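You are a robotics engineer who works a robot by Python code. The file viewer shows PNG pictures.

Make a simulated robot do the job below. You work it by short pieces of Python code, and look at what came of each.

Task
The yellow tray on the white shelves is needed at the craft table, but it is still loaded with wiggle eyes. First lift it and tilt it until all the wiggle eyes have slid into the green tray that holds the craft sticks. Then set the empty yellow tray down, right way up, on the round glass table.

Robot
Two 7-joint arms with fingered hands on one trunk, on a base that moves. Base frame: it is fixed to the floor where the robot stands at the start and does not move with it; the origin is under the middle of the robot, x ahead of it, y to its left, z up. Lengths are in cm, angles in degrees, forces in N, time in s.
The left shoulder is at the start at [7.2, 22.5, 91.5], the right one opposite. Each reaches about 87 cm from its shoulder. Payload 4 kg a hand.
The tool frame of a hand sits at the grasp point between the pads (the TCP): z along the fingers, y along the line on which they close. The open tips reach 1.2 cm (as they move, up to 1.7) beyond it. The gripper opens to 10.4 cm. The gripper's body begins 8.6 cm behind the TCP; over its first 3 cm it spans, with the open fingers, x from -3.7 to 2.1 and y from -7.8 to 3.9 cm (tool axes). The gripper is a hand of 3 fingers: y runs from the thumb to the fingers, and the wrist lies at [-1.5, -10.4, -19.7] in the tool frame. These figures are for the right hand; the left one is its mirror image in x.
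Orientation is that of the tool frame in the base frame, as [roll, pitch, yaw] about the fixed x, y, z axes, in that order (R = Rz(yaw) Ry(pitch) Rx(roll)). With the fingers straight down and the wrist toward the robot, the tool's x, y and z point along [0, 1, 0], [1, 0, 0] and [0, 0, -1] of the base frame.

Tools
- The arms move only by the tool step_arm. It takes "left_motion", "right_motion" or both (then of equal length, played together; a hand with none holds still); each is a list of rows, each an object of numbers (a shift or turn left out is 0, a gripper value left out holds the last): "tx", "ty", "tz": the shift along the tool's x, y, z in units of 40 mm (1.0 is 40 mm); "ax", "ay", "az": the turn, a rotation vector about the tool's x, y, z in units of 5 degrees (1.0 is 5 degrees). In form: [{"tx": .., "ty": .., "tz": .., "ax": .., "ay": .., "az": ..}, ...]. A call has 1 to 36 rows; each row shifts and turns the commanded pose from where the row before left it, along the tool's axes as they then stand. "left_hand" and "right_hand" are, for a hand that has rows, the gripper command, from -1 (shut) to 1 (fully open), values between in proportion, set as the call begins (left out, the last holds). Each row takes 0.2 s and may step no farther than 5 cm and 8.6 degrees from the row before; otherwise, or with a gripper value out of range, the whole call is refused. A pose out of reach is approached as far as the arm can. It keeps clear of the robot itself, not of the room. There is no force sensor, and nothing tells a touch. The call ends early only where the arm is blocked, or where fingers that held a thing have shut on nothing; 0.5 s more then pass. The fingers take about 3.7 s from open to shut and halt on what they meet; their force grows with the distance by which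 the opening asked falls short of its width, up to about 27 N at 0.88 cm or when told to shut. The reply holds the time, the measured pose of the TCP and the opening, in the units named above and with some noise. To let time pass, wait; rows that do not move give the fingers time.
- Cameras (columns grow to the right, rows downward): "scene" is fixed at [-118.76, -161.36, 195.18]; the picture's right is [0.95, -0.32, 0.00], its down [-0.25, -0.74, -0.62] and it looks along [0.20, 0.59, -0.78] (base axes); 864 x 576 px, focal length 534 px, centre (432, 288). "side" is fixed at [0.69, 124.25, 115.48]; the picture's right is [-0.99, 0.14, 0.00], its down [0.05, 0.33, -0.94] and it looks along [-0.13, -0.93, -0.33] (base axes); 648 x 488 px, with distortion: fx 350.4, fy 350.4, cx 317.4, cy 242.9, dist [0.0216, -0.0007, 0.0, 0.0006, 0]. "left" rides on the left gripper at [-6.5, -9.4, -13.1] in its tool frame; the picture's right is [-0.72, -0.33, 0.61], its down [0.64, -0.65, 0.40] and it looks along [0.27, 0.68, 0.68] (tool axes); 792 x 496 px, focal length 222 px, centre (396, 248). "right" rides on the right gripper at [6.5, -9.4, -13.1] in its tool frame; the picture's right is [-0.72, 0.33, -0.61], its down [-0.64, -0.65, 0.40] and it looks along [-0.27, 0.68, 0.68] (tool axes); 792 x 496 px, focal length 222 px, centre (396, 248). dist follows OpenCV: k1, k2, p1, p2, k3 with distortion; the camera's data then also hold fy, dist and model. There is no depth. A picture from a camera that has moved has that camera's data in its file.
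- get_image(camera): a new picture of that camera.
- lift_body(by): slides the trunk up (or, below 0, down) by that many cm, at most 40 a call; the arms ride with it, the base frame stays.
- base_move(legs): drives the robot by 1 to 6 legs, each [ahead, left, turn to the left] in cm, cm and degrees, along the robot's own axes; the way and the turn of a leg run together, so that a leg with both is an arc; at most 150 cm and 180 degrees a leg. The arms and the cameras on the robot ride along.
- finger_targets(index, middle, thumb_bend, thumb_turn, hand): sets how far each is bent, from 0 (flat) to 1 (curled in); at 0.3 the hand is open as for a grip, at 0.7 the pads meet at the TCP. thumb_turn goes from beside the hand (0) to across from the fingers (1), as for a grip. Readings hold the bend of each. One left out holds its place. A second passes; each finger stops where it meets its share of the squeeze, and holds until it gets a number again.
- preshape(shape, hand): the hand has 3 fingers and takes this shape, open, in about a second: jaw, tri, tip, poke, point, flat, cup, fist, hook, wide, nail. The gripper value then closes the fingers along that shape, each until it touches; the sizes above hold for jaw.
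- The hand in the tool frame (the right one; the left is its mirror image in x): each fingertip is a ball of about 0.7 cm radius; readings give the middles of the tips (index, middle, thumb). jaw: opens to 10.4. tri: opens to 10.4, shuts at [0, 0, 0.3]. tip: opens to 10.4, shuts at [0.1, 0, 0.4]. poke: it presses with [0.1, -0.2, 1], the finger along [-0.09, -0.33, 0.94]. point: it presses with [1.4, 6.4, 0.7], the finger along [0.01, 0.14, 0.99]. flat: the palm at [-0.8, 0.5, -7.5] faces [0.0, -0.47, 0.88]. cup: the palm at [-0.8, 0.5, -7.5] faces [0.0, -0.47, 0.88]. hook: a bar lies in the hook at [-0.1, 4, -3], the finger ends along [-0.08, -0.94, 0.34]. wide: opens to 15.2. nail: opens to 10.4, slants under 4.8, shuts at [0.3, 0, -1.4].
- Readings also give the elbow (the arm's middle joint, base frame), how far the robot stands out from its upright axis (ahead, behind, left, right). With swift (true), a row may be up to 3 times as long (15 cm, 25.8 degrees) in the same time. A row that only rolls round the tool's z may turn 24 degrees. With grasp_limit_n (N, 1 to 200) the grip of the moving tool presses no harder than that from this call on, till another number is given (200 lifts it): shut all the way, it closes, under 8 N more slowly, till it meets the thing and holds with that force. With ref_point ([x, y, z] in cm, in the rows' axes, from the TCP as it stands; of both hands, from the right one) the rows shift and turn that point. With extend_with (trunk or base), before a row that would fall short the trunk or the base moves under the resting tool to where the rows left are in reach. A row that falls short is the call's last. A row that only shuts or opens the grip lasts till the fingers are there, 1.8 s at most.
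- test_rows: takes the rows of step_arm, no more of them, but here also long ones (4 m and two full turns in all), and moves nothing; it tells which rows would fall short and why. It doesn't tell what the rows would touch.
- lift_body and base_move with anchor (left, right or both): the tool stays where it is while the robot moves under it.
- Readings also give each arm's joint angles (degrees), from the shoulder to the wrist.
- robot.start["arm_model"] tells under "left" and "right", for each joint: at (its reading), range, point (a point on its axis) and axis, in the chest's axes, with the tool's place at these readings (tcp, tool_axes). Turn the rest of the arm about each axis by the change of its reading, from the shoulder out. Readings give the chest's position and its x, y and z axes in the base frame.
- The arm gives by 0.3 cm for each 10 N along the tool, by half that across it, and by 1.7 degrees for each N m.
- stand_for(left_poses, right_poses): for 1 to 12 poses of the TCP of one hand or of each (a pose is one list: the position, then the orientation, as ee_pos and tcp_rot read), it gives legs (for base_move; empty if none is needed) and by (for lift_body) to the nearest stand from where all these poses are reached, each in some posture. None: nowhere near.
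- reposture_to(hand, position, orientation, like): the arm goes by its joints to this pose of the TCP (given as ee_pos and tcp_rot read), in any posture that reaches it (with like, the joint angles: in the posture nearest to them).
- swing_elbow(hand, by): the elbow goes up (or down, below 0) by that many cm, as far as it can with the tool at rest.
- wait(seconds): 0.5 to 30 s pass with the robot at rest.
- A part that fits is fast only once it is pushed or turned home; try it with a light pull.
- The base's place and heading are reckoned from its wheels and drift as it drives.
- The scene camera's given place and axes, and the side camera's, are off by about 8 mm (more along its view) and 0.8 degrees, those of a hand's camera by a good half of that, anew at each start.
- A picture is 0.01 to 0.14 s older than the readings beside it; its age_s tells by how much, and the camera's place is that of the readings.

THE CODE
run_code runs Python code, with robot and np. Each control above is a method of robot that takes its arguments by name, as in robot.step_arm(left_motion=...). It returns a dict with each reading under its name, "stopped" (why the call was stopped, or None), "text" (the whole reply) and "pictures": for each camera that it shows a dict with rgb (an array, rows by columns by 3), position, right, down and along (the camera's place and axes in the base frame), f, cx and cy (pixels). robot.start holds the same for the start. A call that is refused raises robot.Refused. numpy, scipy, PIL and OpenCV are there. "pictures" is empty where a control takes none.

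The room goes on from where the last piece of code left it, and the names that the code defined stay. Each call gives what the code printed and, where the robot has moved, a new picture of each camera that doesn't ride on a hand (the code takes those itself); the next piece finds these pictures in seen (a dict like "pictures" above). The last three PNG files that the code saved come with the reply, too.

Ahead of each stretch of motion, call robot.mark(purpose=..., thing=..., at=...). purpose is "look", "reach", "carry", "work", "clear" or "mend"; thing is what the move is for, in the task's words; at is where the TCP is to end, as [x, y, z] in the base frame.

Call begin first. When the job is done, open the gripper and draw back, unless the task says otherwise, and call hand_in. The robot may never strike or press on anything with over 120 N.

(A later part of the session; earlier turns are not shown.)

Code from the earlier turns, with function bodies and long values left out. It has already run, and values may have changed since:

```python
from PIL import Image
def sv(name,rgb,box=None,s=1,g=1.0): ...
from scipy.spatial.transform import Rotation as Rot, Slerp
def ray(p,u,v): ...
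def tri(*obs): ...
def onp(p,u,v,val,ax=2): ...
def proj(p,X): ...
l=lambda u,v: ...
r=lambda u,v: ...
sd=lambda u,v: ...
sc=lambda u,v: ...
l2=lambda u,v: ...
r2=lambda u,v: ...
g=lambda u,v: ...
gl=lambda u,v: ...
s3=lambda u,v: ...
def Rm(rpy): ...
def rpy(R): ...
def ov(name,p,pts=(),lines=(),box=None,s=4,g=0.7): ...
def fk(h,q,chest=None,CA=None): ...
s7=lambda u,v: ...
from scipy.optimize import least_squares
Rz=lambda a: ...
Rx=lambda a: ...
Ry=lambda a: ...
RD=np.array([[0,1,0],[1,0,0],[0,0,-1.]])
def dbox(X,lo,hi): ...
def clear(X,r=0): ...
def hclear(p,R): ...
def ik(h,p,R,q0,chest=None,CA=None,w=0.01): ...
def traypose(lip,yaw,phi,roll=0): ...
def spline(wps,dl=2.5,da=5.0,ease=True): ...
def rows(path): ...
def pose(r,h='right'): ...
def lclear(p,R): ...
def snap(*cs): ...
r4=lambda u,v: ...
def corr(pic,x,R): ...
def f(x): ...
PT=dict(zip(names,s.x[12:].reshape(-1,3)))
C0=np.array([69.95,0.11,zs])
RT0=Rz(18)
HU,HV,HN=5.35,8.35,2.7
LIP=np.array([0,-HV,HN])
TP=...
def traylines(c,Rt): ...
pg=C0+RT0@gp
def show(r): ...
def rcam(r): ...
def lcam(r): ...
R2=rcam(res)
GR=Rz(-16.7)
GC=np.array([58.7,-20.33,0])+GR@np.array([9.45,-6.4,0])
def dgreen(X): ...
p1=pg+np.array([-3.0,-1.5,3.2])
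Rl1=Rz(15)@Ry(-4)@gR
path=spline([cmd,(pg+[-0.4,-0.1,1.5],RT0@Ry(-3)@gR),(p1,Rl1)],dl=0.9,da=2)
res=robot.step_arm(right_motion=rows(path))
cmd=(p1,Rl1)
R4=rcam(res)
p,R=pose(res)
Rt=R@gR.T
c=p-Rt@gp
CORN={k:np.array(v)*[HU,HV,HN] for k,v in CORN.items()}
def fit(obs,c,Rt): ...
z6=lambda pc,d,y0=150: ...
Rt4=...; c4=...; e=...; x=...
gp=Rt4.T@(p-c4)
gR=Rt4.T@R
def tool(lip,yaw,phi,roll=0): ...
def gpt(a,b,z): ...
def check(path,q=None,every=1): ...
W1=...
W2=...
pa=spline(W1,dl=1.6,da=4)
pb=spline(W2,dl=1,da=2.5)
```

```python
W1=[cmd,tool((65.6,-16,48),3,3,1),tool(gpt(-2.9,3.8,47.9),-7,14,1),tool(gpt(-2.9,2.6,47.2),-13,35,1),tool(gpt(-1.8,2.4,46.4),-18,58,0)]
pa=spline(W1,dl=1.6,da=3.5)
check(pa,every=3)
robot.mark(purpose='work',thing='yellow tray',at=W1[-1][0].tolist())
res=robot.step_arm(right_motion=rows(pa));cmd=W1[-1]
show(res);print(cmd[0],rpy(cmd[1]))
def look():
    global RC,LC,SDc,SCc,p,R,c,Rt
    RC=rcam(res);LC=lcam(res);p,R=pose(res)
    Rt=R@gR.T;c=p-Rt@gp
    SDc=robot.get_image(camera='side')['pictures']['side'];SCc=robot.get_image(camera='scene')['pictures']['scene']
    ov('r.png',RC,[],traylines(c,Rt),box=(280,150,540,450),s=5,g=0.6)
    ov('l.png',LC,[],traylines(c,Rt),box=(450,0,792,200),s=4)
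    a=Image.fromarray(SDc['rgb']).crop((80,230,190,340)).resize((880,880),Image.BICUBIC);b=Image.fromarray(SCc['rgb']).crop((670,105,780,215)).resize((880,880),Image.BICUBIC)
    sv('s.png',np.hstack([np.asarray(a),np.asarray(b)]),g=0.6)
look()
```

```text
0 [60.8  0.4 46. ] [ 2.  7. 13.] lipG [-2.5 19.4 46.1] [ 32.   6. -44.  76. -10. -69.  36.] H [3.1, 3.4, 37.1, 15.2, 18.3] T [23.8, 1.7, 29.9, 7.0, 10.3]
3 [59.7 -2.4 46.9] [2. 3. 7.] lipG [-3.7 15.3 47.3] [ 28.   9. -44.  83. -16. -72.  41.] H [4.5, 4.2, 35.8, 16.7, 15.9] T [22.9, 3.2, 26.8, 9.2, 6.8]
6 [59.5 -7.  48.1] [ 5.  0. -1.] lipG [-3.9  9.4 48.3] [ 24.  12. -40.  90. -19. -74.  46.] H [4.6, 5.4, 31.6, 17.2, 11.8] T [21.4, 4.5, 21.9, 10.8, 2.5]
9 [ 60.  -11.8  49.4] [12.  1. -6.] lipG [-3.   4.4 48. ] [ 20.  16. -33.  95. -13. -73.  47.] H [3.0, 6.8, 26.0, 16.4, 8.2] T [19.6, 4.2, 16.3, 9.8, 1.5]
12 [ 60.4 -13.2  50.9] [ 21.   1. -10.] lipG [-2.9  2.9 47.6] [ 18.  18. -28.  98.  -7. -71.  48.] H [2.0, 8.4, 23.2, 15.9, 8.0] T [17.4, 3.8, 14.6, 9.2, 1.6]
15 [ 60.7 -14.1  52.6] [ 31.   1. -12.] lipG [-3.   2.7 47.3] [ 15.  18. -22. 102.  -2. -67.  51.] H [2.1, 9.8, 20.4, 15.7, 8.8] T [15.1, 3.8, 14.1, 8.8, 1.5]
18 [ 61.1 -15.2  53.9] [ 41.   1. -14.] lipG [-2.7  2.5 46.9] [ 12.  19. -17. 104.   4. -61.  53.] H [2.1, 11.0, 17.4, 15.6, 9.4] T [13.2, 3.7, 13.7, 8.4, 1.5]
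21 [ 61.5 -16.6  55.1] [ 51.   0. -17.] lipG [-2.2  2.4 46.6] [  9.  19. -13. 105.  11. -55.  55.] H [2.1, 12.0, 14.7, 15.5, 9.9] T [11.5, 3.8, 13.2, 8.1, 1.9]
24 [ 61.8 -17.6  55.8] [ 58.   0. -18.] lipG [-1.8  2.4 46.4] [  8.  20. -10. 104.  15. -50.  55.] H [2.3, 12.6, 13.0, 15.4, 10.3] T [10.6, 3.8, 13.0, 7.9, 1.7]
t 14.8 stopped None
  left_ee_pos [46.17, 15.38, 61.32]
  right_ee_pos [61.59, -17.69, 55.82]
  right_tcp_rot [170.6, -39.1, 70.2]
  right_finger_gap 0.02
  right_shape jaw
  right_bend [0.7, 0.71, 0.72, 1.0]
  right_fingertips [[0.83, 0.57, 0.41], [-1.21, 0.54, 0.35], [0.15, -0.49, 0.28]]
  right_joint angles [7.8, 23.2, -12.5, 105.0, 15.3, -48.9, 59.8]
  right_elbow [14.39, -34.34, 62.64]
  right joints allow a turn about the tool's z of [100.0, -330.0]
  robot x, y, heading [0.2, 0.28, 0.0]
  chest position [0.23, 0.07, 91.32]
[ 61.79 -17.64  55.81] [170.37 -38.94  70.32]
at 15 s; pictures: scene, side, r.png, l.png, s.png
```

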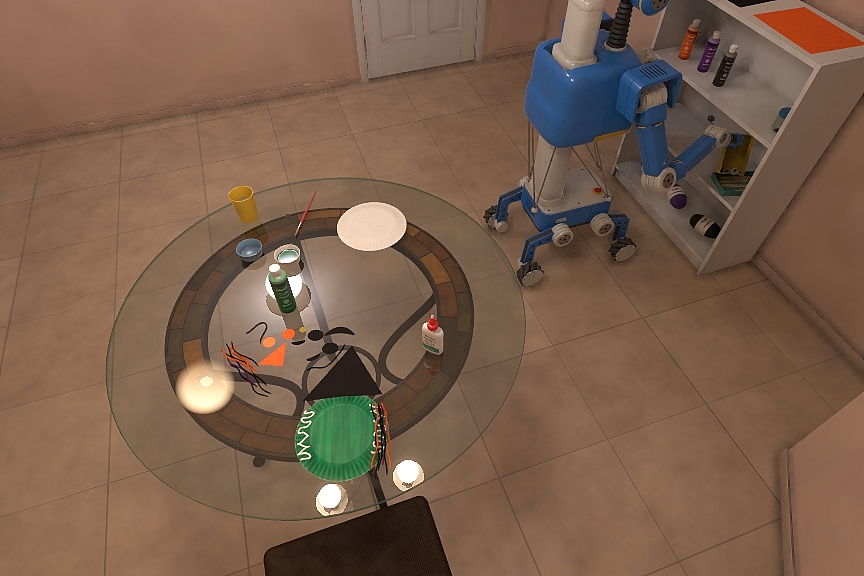

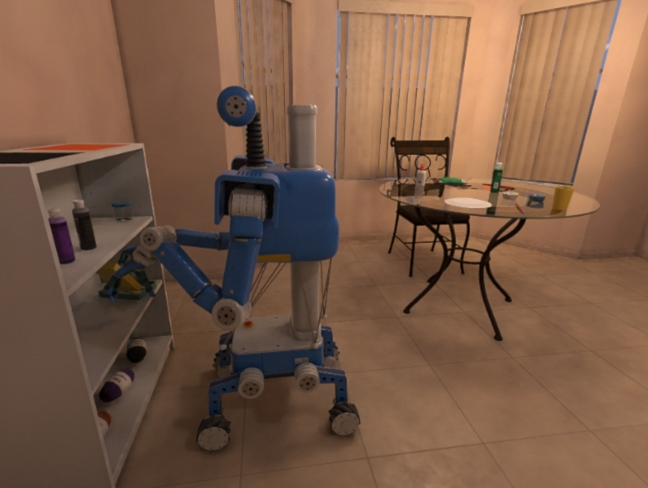

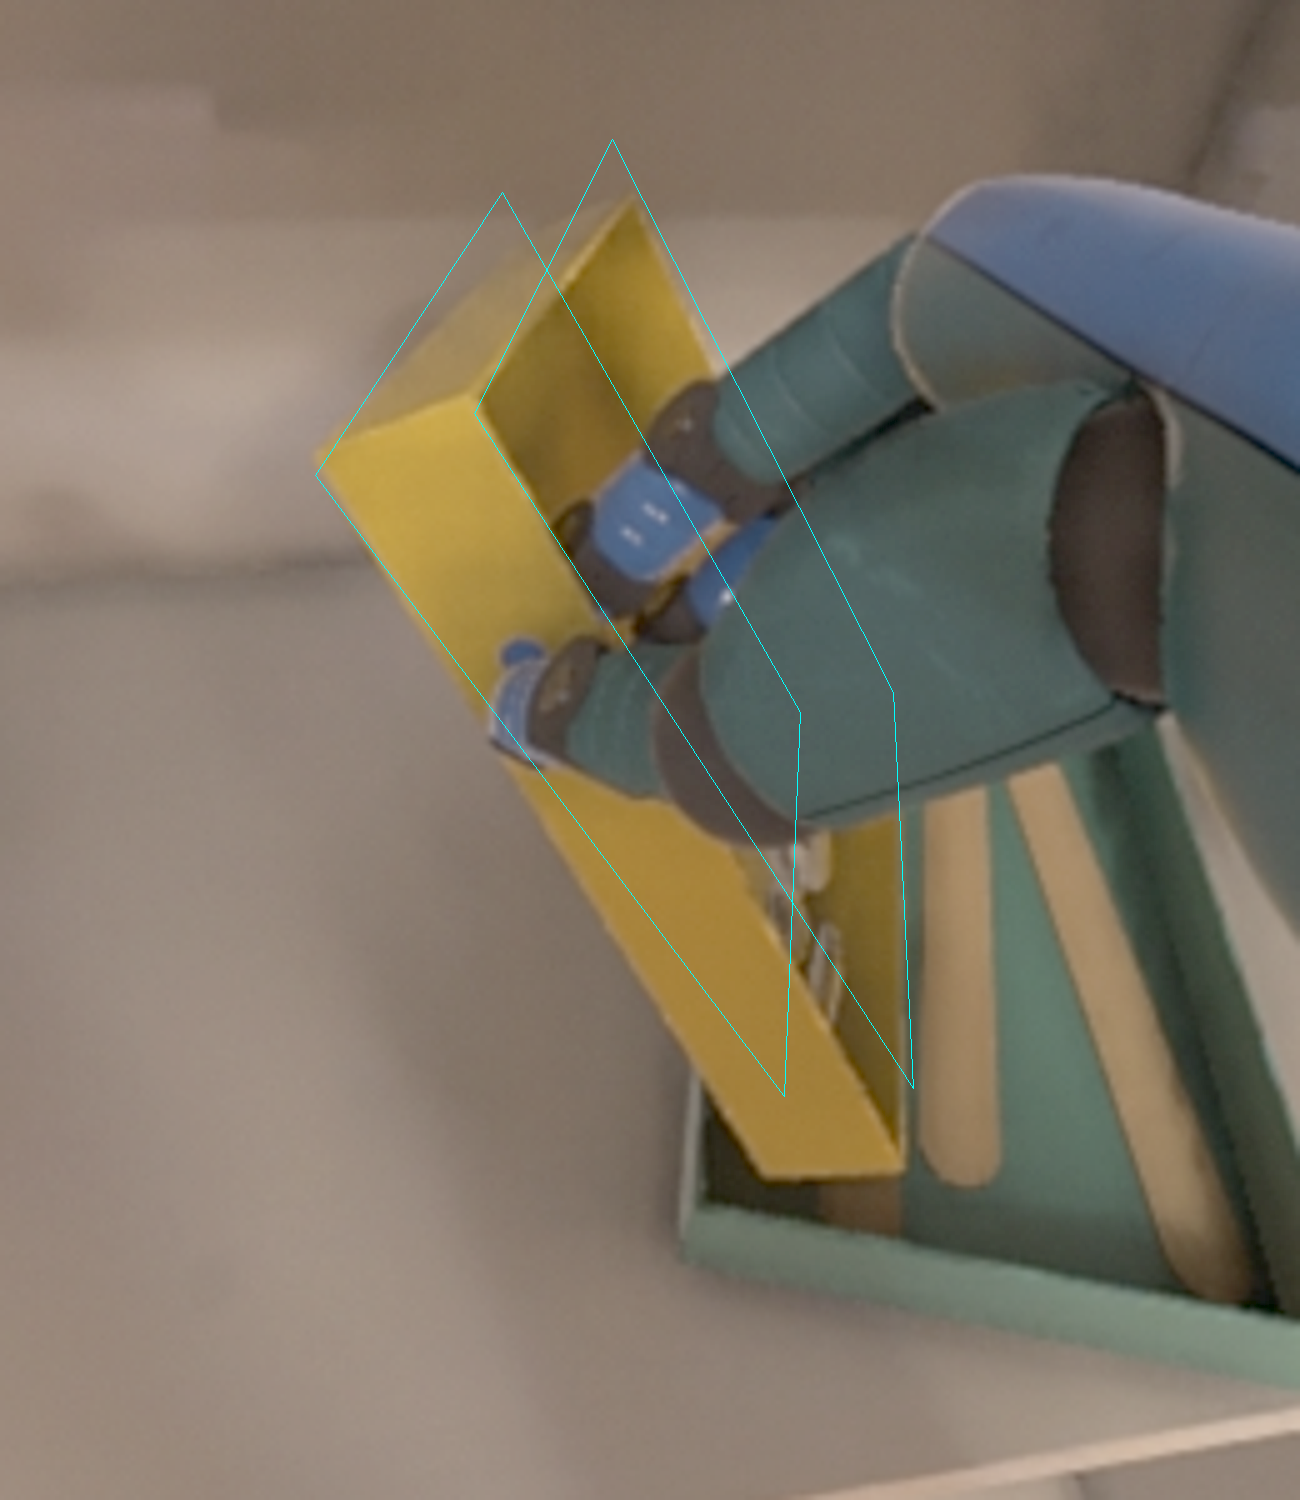

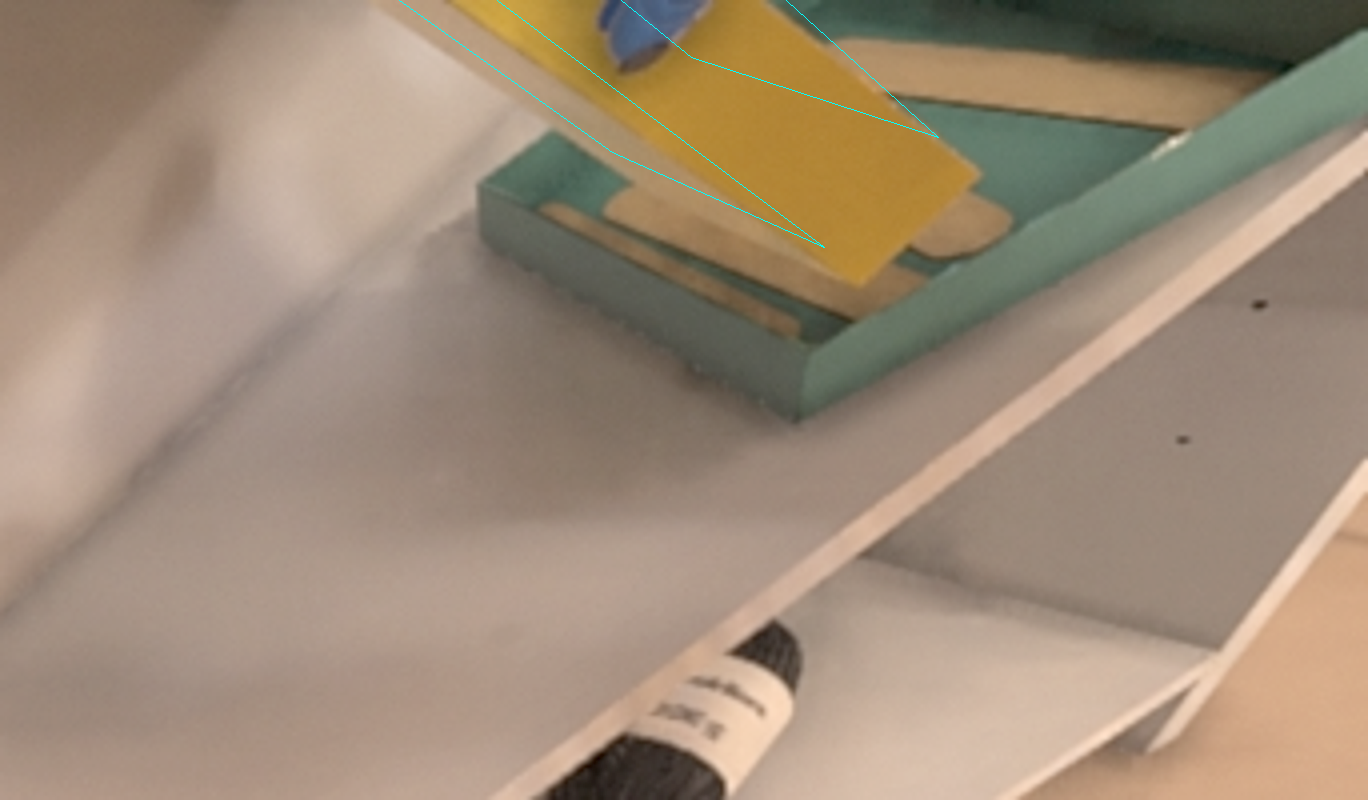

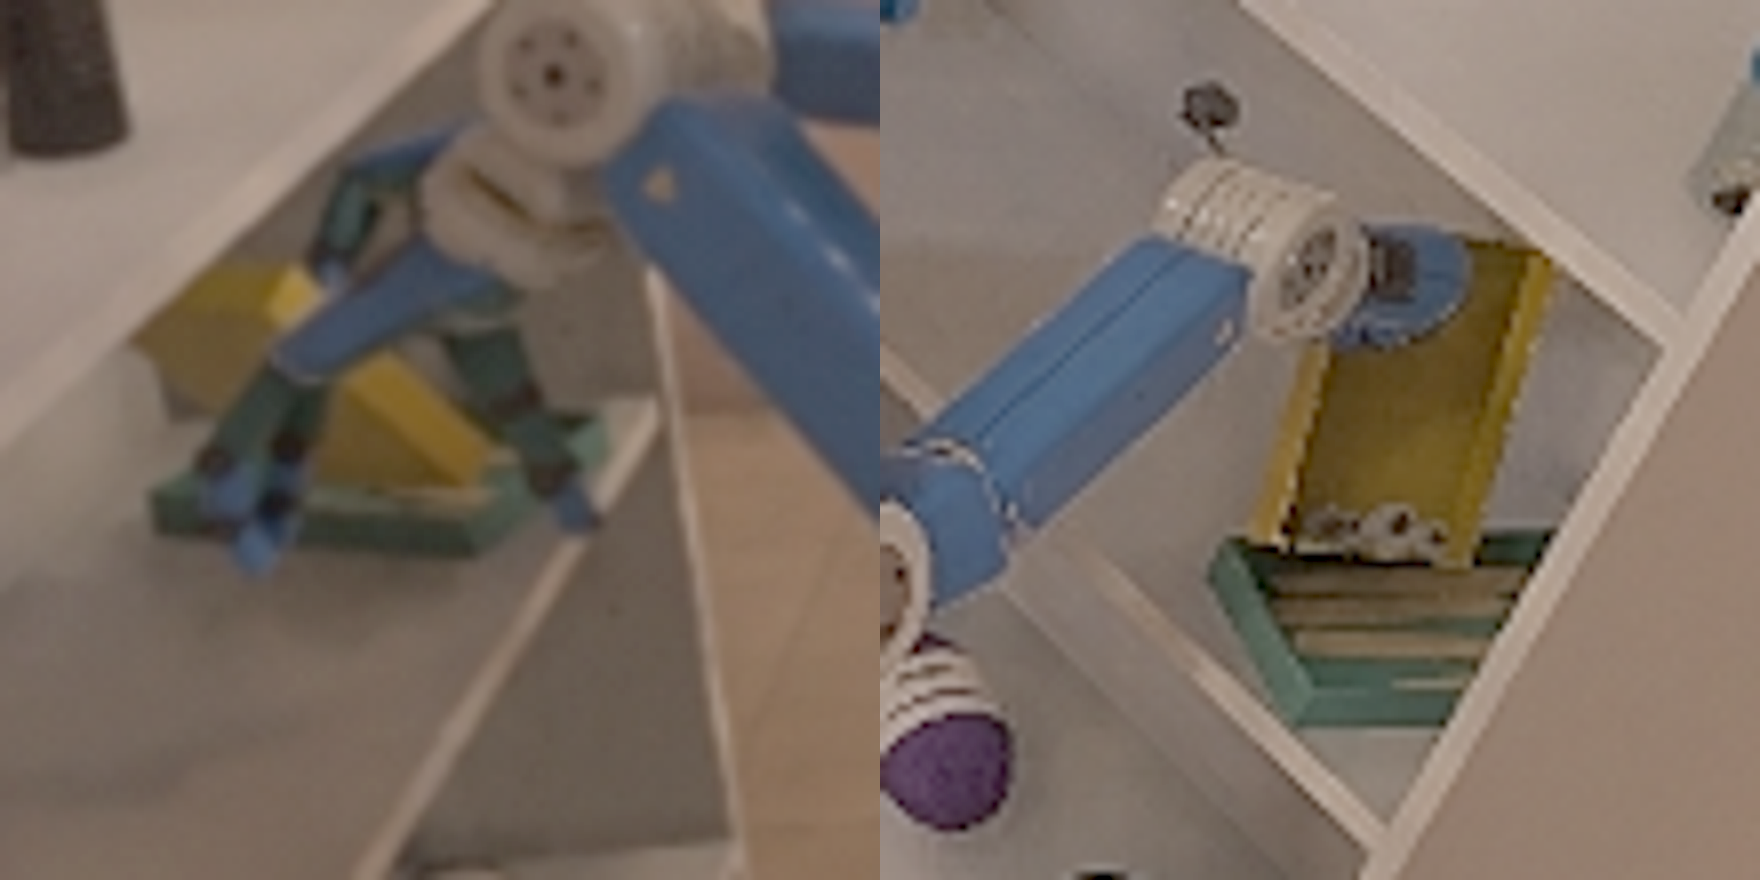

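```python
z5=lambda pc,d:[(k,pc,280+u/5,150+v/5) for k,(u,v) in d.items()]
zl=lambda pc,d:[(k,pc,450+u/4,v/4) for k,(u,v) in d.items()]
c5,Rt5,x,e=fit(z5(RC,{'FLt':(470,393),'FLb':(311,452),'BLt':(637,197),'FRt':(905,1171),'FRb':(764,1180)})+zl(LC,{'FRt':(982,174),'FRb':(860,288)}),c,Rt)
print(x,e,c5,rpy(Rt5),clear(c5+TP@Rt5.T))
print('gp',Rt5.T@(p-c5),'gR',rpy(Rt5.T@R@RD.T))
for k in('FRt','BRt','FRb','BRb'): print(k,GR.T@(c5+Rt5@CORN[k]-GC))
GL=[[gpt(a*9.45,b*6.4,z) for a,b in ((-1,-1),(1,-1),(1,1),(-1,1))] for z in (41.15,43.85)]
ov('r.png',RC,[],traylines(c5,Rt5)+GL,box=(280,150,640,496),s=4,g=0.6)
```

```text
[-0.63  0.07 -0.73 -0.04 -0.1  -8.27] 1.5224778800670018 [ 66.11 -19.94  51.31] [ 57.85   7.14 -22.44] {'upper': 10.8, 'mid': 2.5, 'panel': 13.1, 'back': 7.8, 'green': 1.1}
gp [-5.56  3.45  1.75] gR [-19.34 -10.43  10.55]
FRt [-9.12  2.81 46.39]
BRt [ 1.45  1.75 45.06]
FRb [-9.07  5.1  44.96]
BRb [ 1.5   4.04 43.63]
at 15 s; pictures: r.png
```

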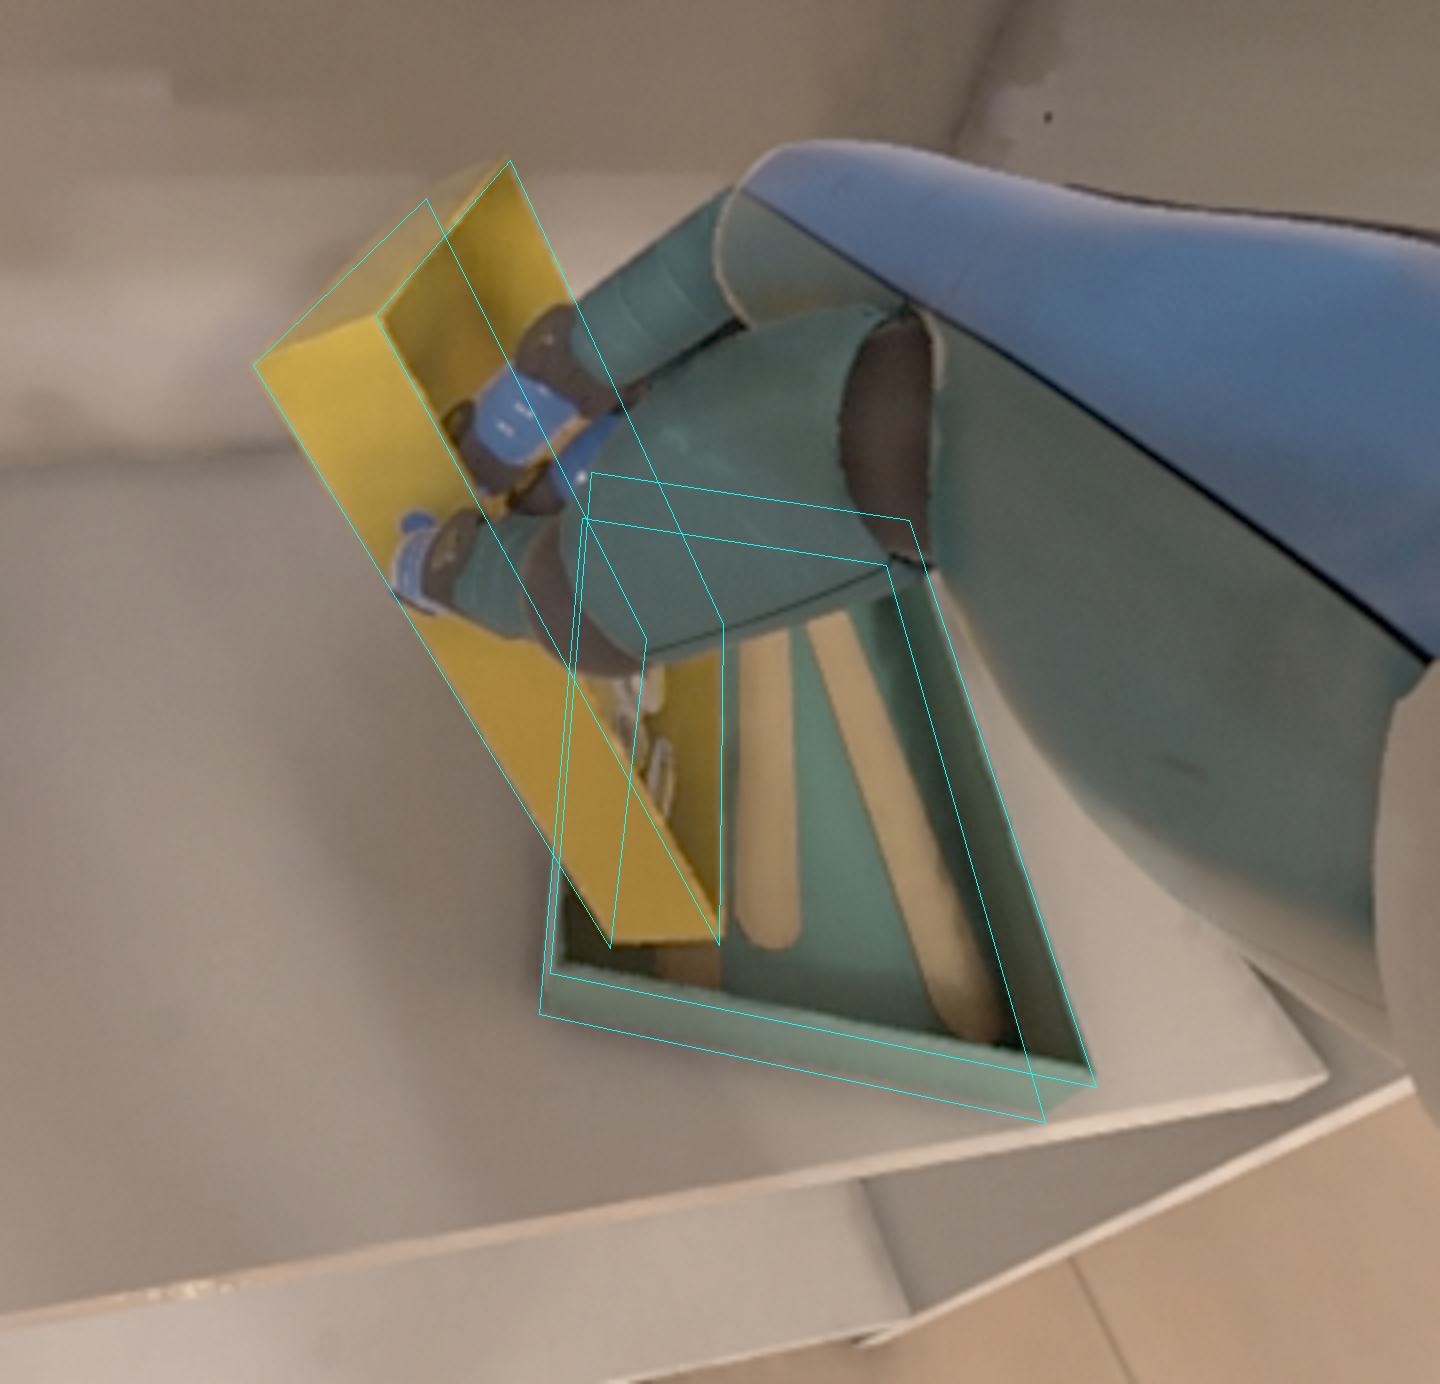

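```python
gp=Rt5.T@(p-c5);gR=Rt5.T@R
W2=[cmd,tool(gpt(-1.2,2.3,45.7),-23,70,3),tool(gpt(0.7,2.2,45.1),-24,85,0)]
W3=[W2[-1],tool(gpt(0.7,2.2,44.6),-26,97),tool(gpt(0.7,2.3,44.2),-28,110),tool(gpt(0.7,2.5,43.9),-30,128)]
pa=spline(W2,dl=0.8,da=2.5);pb=spline(W3,dl=1,da=2.5)
check(pa+pb[1:],every=2)
print(robot.test_rows(right_motion=rows(pa+pb[1:]))['text'])
```

```text
0 [ 61.8 -17.6  55.8] [ 58.   7. -22.] lipG [-3.6  2.4 45.7] [  8.  23. -13. 104.  15. -49.  60.] H [2.3, 12.6, 13.0, 15.4, 10.3] T [10.8, 2.5, 13.1, 7.6, 1.2]
2 [ 62.  -18.1  56.1] [ 60.   6. -23.] lipG [-3.1  2.4 45.8] [  7.  23. -12. 104.  16. -46.  60.] H [2.5, 12.8, 12.4, 15.3, 10.4] T [10.5, 2.7, 12.9, 7.4, 1.4]
4 [ 62.5 -19.   56.5] [ 64.   5. -23.] lipG [-2.2  2.3 45.8] [  6.  24. -11. 103.  19. -40.  60.] H [2.8, 13.1, 11.3, 15.2, 10.6] T [9.9, 3.1, 12.6, 7.1, 1.5]
6 [ 62.7 -19.9  56.7] [ 69.   3. -23.] lipG [-1.4  2.3 45.8] [  5.  25. -10. 101.  22. -34.  59.] H [3.3, 13.3, 10.4, 15.2, 10.7] T [9.6, 3.3, 12.4, 7.0, 1.4]
8 [ 62.8 -20.8  56.7] [ 73.   2. -23.] lipG [-0.7  2.3 45.5] [  4.  26. -10. 100.  26. -27.  59.] H [4.1, 13.3, 9.4, 15.3, 10.6] T [9.5, 3.4, 12.1, 7.1, 1.3]
10 [ 62.9 -21.8  56.8] [ 78.   1. -23.] lipG [-0.1  2.2 45.3] [  3.  28. -10.  97.  31. -20.  59.] H [4.8, 13.3, 8.3, 15.4, 10.6] T [9.4, 3.5, 11.9, 7.2, 1.2]
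12 [ 62.9 -22.7  56.8] [ 83.   0. -24.] lipG [ 0.4  2.2 45.1] [  3.  30. -12.  95.  35. -13.  60.] H [5.6, 13.2, 7.4, 15.6, 10.5] T [9.4, 3.6, 11.7, 7.4, 1.1]
14 [ 62.9 -23.2  56.8] [ 85.   0. -24.] lipG [ 0.7  2.2 45.1] [  3.  32. -13.  93.  38.  -9.  61.] H [6.0, 13.1, 6.9, 15.6, 10.4] T [9.5, 3.7, 11.6, 7.5, 1.2]
16 [ 62.8 -23.6  56.7] [ 87.  -0. -24.] lipG [ 0.7  2.2 45. ] [  3.  33. -14.  92.  39.  -6.  62.] H [6.5, 13.0, 6.6, 15.9, 10.3] T [9.5, 3.7, 11.5, 7.8, 1.1]
18 [ 62.4 -24.5  56.6] [ 92.  -0. -25.] lipG [ 0.7  2.2 44.8] [  2.  35. -17.  90.  42.   1.  65.] H [7.6, 12.4, 6.2, 16.4, 9.9] T [9.6, 3.6, 10.9, 8.1, 1.1]
20 [ 62.  -25.3  56.4] [ 97.  -0. -26.] lipG [ 0.7  2.2 44.6] [  2.  36. -19.  88.  44.   8.  69.] H [8.8, 11.9, 5.9, 16.9, 9.4] T [9.7, 3.5, 9.6, 8.1, 1.1]
22 [ 61.6 -26.   56.2] [102.   0. -27.] lipG [ 0.7  2.2 44.4] [  2.  37. -22.  85.  44.  15.  73.] H [10.0, 11.2, 5.4, 17.3, 8.8] T [9.9, 3.3, 8.3, 8.1, 1.2]
24 [ 61.2 -26.8  55.9] [106.   0. -27.] lipG [ 0.7  2.3 44.3] [  3.  38. -24.  82.  45.  21.  77.] H [11.3, 10.2, 4.8, 17.7, 8.2] T [10.1, 3.1, 7.1, 8.1, 1.2]
26 [ 60.8 -27.5  55.5] [111.  -0. -28.] lipG [ 0.7  2.3 44.2] [  3.  38. -26.  79.  45.  28.  81.] H [12.7, 9.2, 4.4, 18.0, 7.6] T [10.5, 3.0, 6.0, 8.1, 1.3]
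28 [ 60.3 -28.2  55.1] [116.  -0. -29.] lipG [ 0.7  2.4 44.1] [  4.  37. -27.  75.  44.  34.  86.] H [13.6, 8.2, 3.7, 18.4, 6.9] T [10.9, 2.9, 4.9, 8.2, 1.4]
30 [ 59.9 -28.9  54.6] [121.  -0. -29.] lipG [ 0.7  2.4 44. ] [  5.  36. -29.  71.  44.  40.  90.] H [14.3, 7.3, 3.0, 18.8, 6.3] T [11.5, 2.8, 3.9, 8.2, 1.4]
32 [ 59.5 -29.5  54.1] [126.  -0. -30.] lipG [ 0.7  2.5 43.9] [  6.  34. -30.  66.  44.  46.  94.] H [15.0, 6.1, 2.4, 19.1, 5.5] T [12.1, 2.8, 2.9, 8.3, 1.5]
34 [ 59.2 -29.8  53.8] [128.   0. -30.] lipG [ 0.7  2.5 43.9] [  7.  33. -30.  63.  43.  49.  96.] H [15.4, 5.5, 2.1, 19.3, 5.1] T [12.5, 2.8, 2.4, 8.3, 1.5]
every row is in reach
right fingertips at the last pose, as now bent (base frame): [[59.5, -30.2, 54.7], [59.9, -29.7, 52.8], [58.8, -29.4, 54.0]]
at 15 s; pictures: scene, side
```

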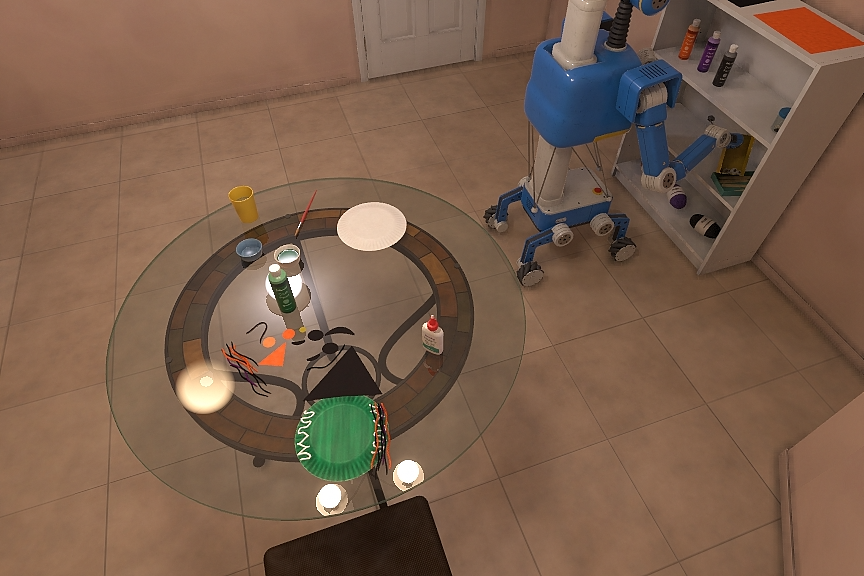

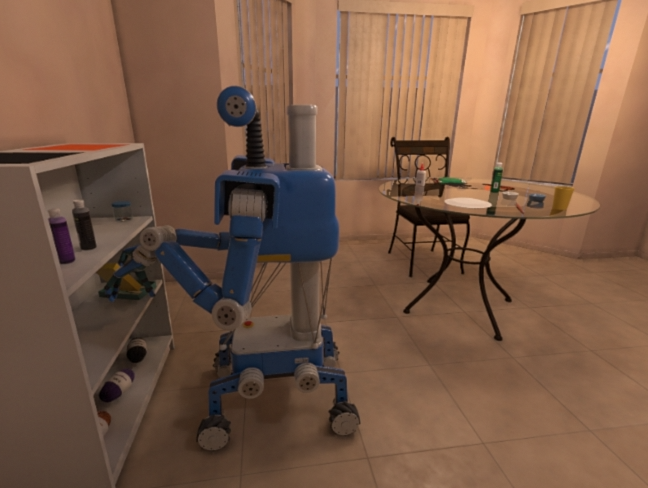

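```python
robot.mark(purpose='work',thing='yellow tray',at=W3[-1][0].tolist())
res=robot.step_arm(right_motion=rows(pa));cmd=W2[-1]
show(res);print(cmd[0],rpy(cmd[1]))
look()
```

```text
t 18.9 stopped None
  left_ee_pos [46.16, 15.36, 61.32]
  right_ee_pos [62.74, -23.17, 56.74]
  right_tcp_rot [153.0, -65.3, 81.1]
  right_finger_gap 0.02
  right_shape jaw
  right_bend [0.7, 0.71, 0.72, 1.0]
  right_fingertips [[0.7, 0.61, 0.39], [-1.21, 0.54, 0.35], [0.19, -0.46, 0.2]]
  right_joint angles [2.4, 31.1, -12.4, 94.1, 38.9, -9.9, 59.2]
  right_elbow [11.11, -38.68, 63.7]
  right joints allow a turn about the tool's z of [170.0, -310.0]
  robot x, y, heading [0.2, 0.28, 0.0]
  chest position [0.22, 0.04, 91.32]
[ 62.94 -23.2   56.77] [152.44 -65.05  81.66]
at 19 s; pictures: scene, side, r.png, l.png, s.png
```

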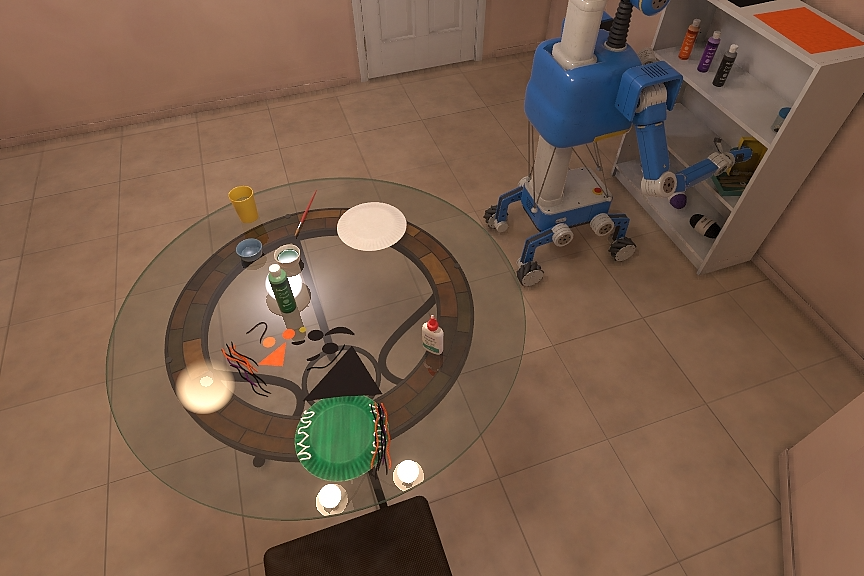

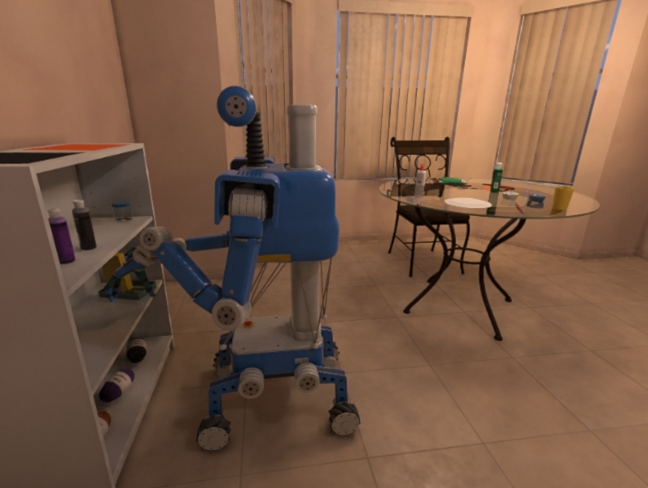

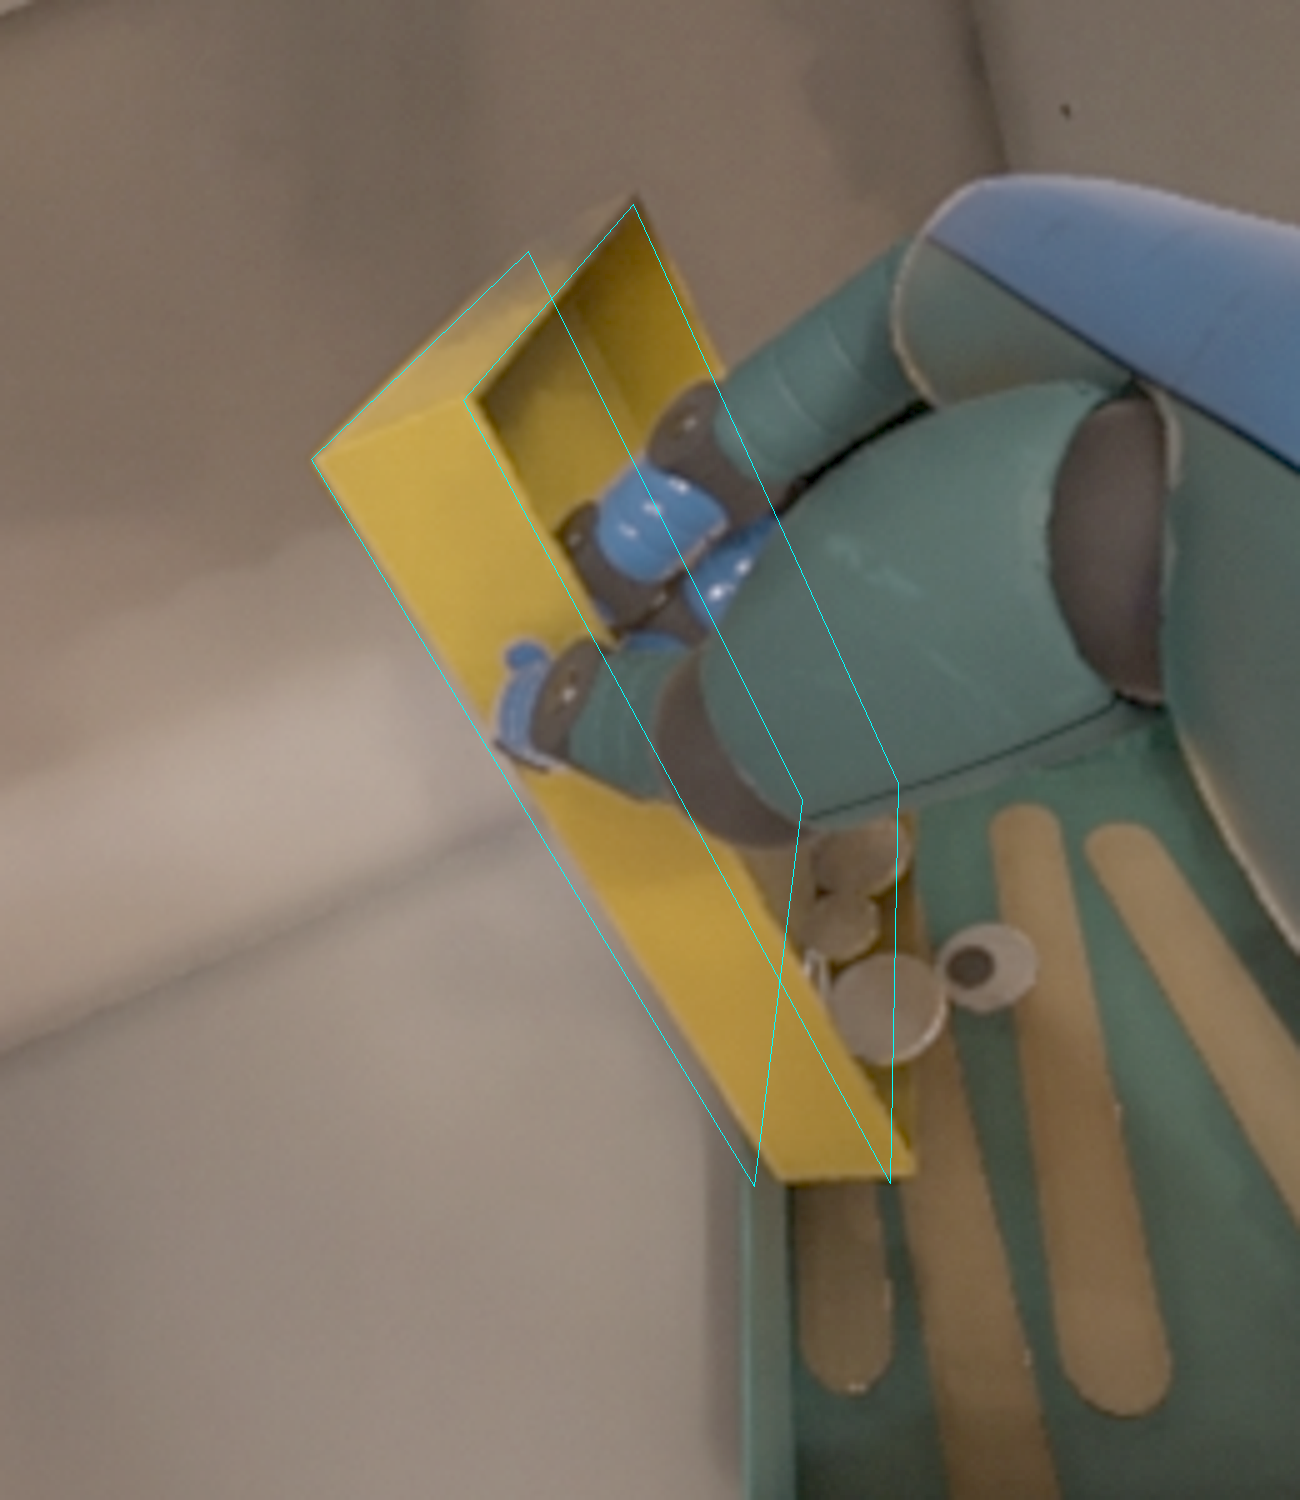

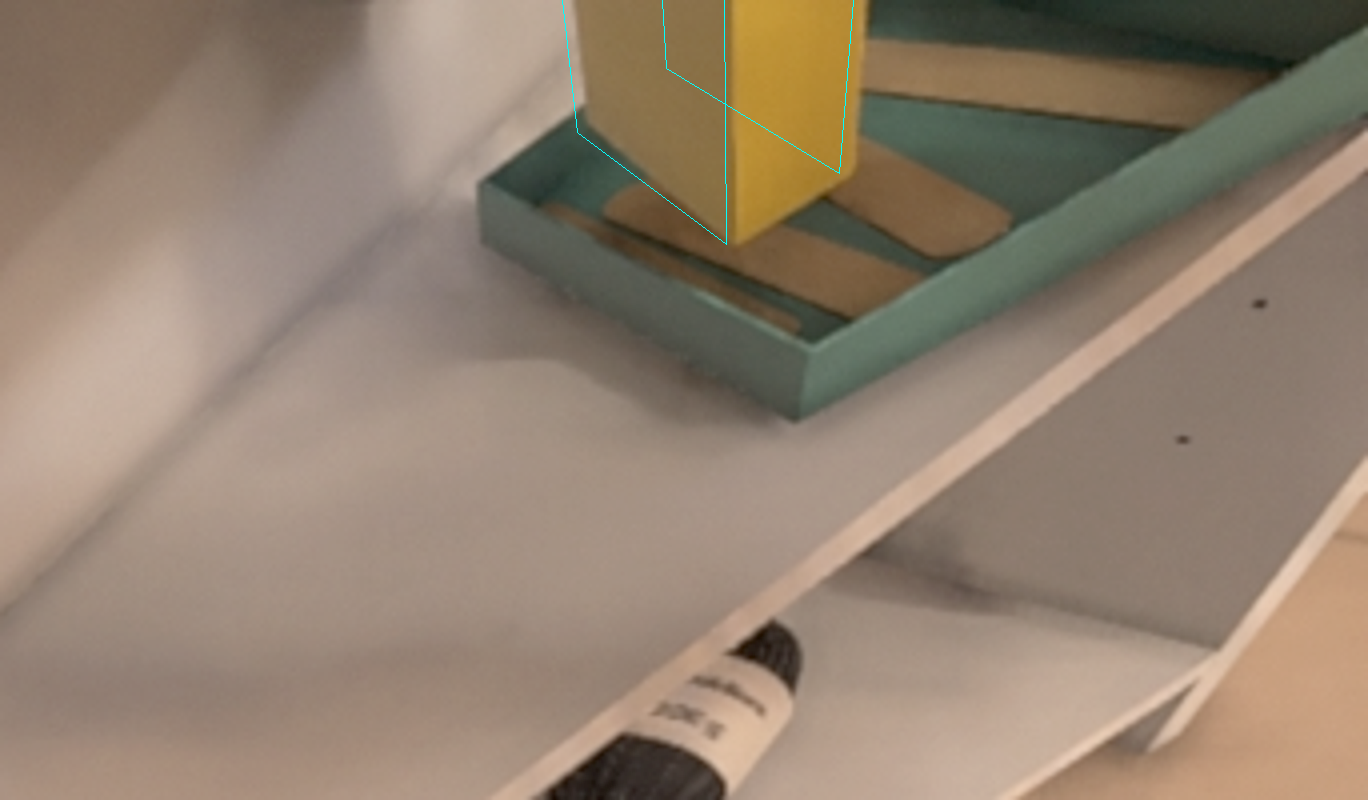

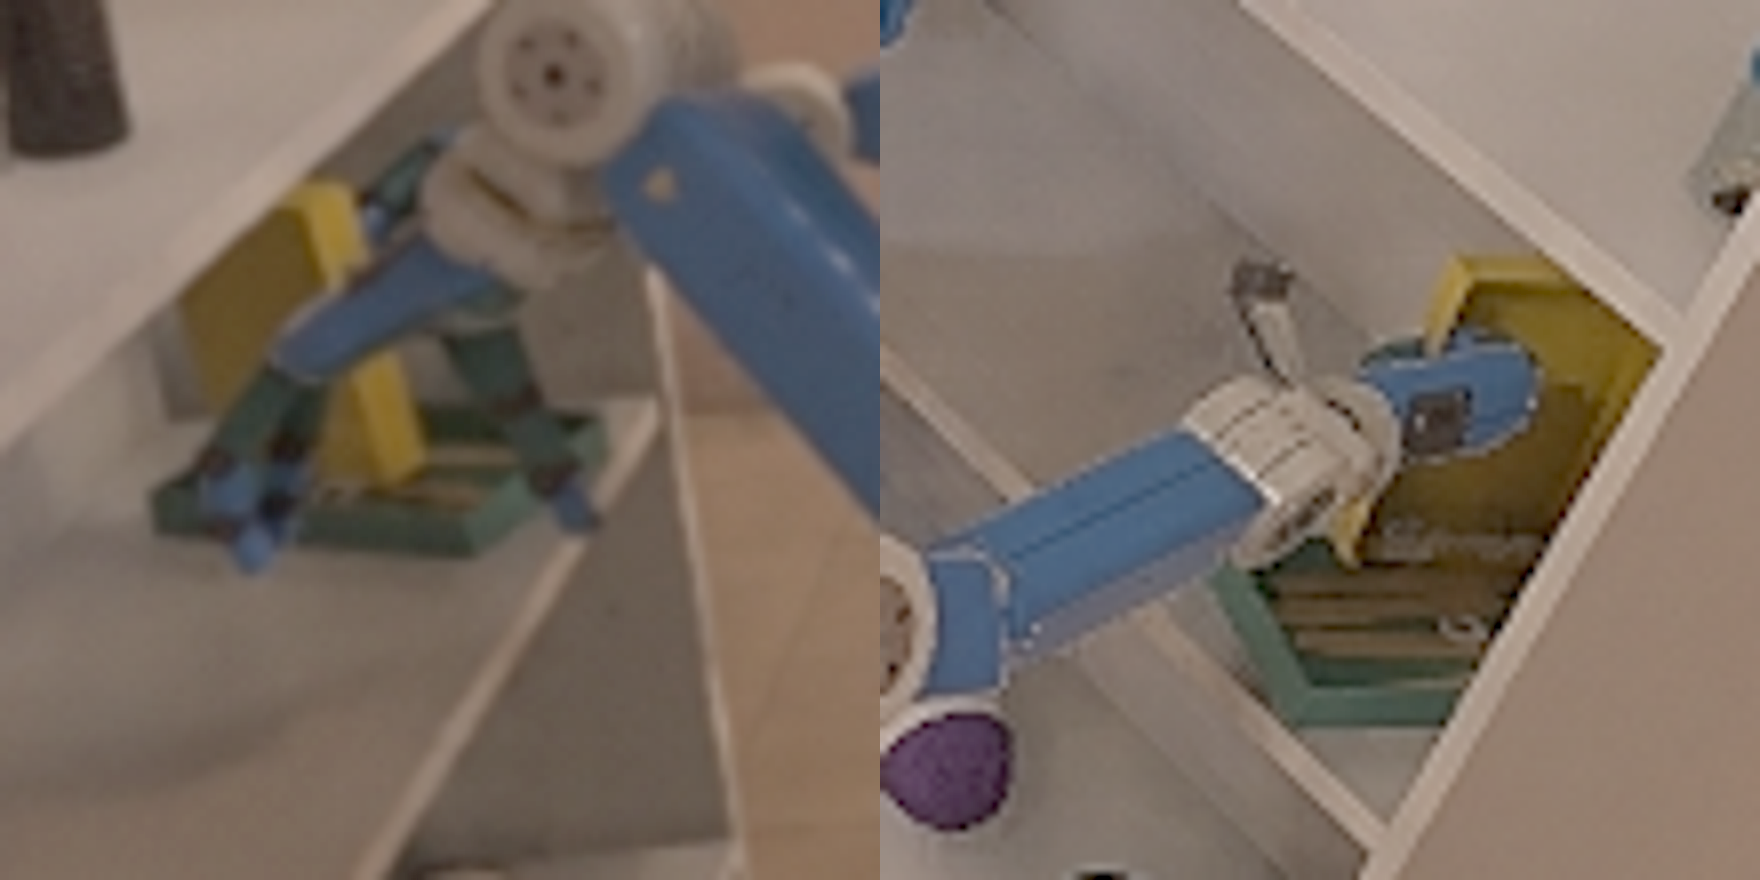

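```python
c6,Rt6,x,e=fit(z5(RC,{'FLt':(470,390),'FLb':(311,456),'BLt':(637,190),'FRt':(918,1173),'FRb':(780,1184)})+zl(LC,{'FRt':(857,176),'FRb':(735,246),'BRb':(587,122)}),c,Rt)
print(x,e,rpy(Rt6),GR.T@(c6+Rt6@LIP-GC))
gp=Rt6.T@(p-c6);gR=Rt6.T@R
W3=[cmd,tool(gpt(0.6,2.1,44.6),-25,97),tool(gpt(0.5,2.3,44.1),-28,110),tool(gpt(0.3,2.5,43.8),-31,128)]
pb=spline(W3,dl=1,da=2.5)
check(pb,every=3)
ok=all(min(hclear(a,B).values())>1.5 for a,B in pb)
if ok:
    res=robot.step_arm(right_motion=rows(pb));cmd=W3[-1]
    show(res);print(cmd[0],rpy(cmd[1]))
    look()
    ov('r.png',RC,[],traylines(c,Rt),box=(280,150,580,496),s=4,g=0.6)
```

```text
[-0.08 -0.24  0.03 -0.68 -0.18  0.41] 1.478895131500705 [ 84.5   -0.13 -24.19] [ 0.46  1.86 45.11]
0 [ 62.9 -23.2  56.8] [ 84.  -0. -24.] lipG [ 0.7  1.8 45.2] [  3.  31. -13.  93.  39.  -9.  59.] H [6.0, 13.1, 6.9, 15.6, 10.4] T [9.4, 3.7, 11.2, 7.6, 1.4]
3 [ 62.6 -24.   56.7] [ 89.  -0. -24.] lipG [ 0.7  1.9 44.9] [  3.  35. -17.  91.  43.  -2.  62.] H [7.0, 12.8, 6.3, 16.1, 10.2] T [9.5, 3.7, 11.3, 8.2, 1.3]
6 [ 62.  -25.2  56.5] [ 97.  -0. -25.] lipG [ 0.6  2.1 44.6] [  3.  39. -22.  88.  46.  10.  70.] H [8.7, 11.9, 5.7, 16.8, 9.4] T [9.7, 3.5, 9.7, 8.2, 1.2]
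9 [ 61.3 -26.3  56.1] [104.   0. -26.] lipG [ 0.5  2.2 44.3] [  3.  39. -25.  84.  46.  19.  76.] H [10.6, 10.7, 5.2, 17.5, 8.5] T [10.0, 3.2, 7.8, 8.3, 1.2]
12 [ 60.7 -27.3  55.5] [111.  -0. -28.] lipG [ 0.5  2.3 44.1] [  3.  38. -27.  79.  46.  28.  81.] H [12.7, 9.2, 4.7, 18.1, 7.6] T [10.6, 2.9, 6.1, 8.3, 1.2]
15 [ 59.9 -28.2  54.9] [118.  -0. -30.] lipG [ 0.4  2.4 43.9] [  4.  36. -29.  73.  45.  37.  87.] H [14.0, 7.8, 3.7, 18.8, 6.6] T [11.3, 2.8, 4.5, 8.4, 1.3]
18 [ 59.2 -29.2  54.1] [126.  -0. -31.] lipG [ 0.3  2.5 43.8] [  6.  34. -30.  67.  45.  46.  93.] H [15.1, 6.1, 2.8, 19.4, 5.3] T [12.2, 2.7, 3.0, 8.6, 1.4]
20 [ 58.9 -29.5  53.8] [128.   0. -31.] lipG [ 0.3  2.5 43.8] [  6.  33. -31.  64.  45.  49.  95.] H [15.5, 5.5, 2.5, 19.7, 4.9] T [12.6, 2.6, 2.6, 8.7, 1.4]
t 23.4 stopped None
  left_ee_pos [46.16, 15.35, 61.32]
  right_ee_pos [58.79, -29.42, 53.83]
  right_tcp_rot [3.6, -69.5, -138.6]
  right_finger_gap 0.02
  right_shape jaw
  right_bend [0.71, 0.71, 0.71, 1.0]
  right_fingertips [[0.65, 0.57, 0.35], [-1.21, 0.54, 0.35], [0.01, -0.51, 0.17]]
  right_joint angles [6.5, 34.0, -32.6, 65.0, 47.6, 50.2, 93.7]
  right_elbow [13.27, -39.1, 64.62]
  right joints allow a turn about the tool's z of [70.0, -40.0]
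  robot x, y, heading [0.2, 0.28, 0.0]
  chest position [0.21, 0.03, 91.32]
[ 58.89 -29.47  53.81] [   3.92  -69.49 -138.99]
at 24 s; pictures: scene, side, l.png, s.png, r.png
```

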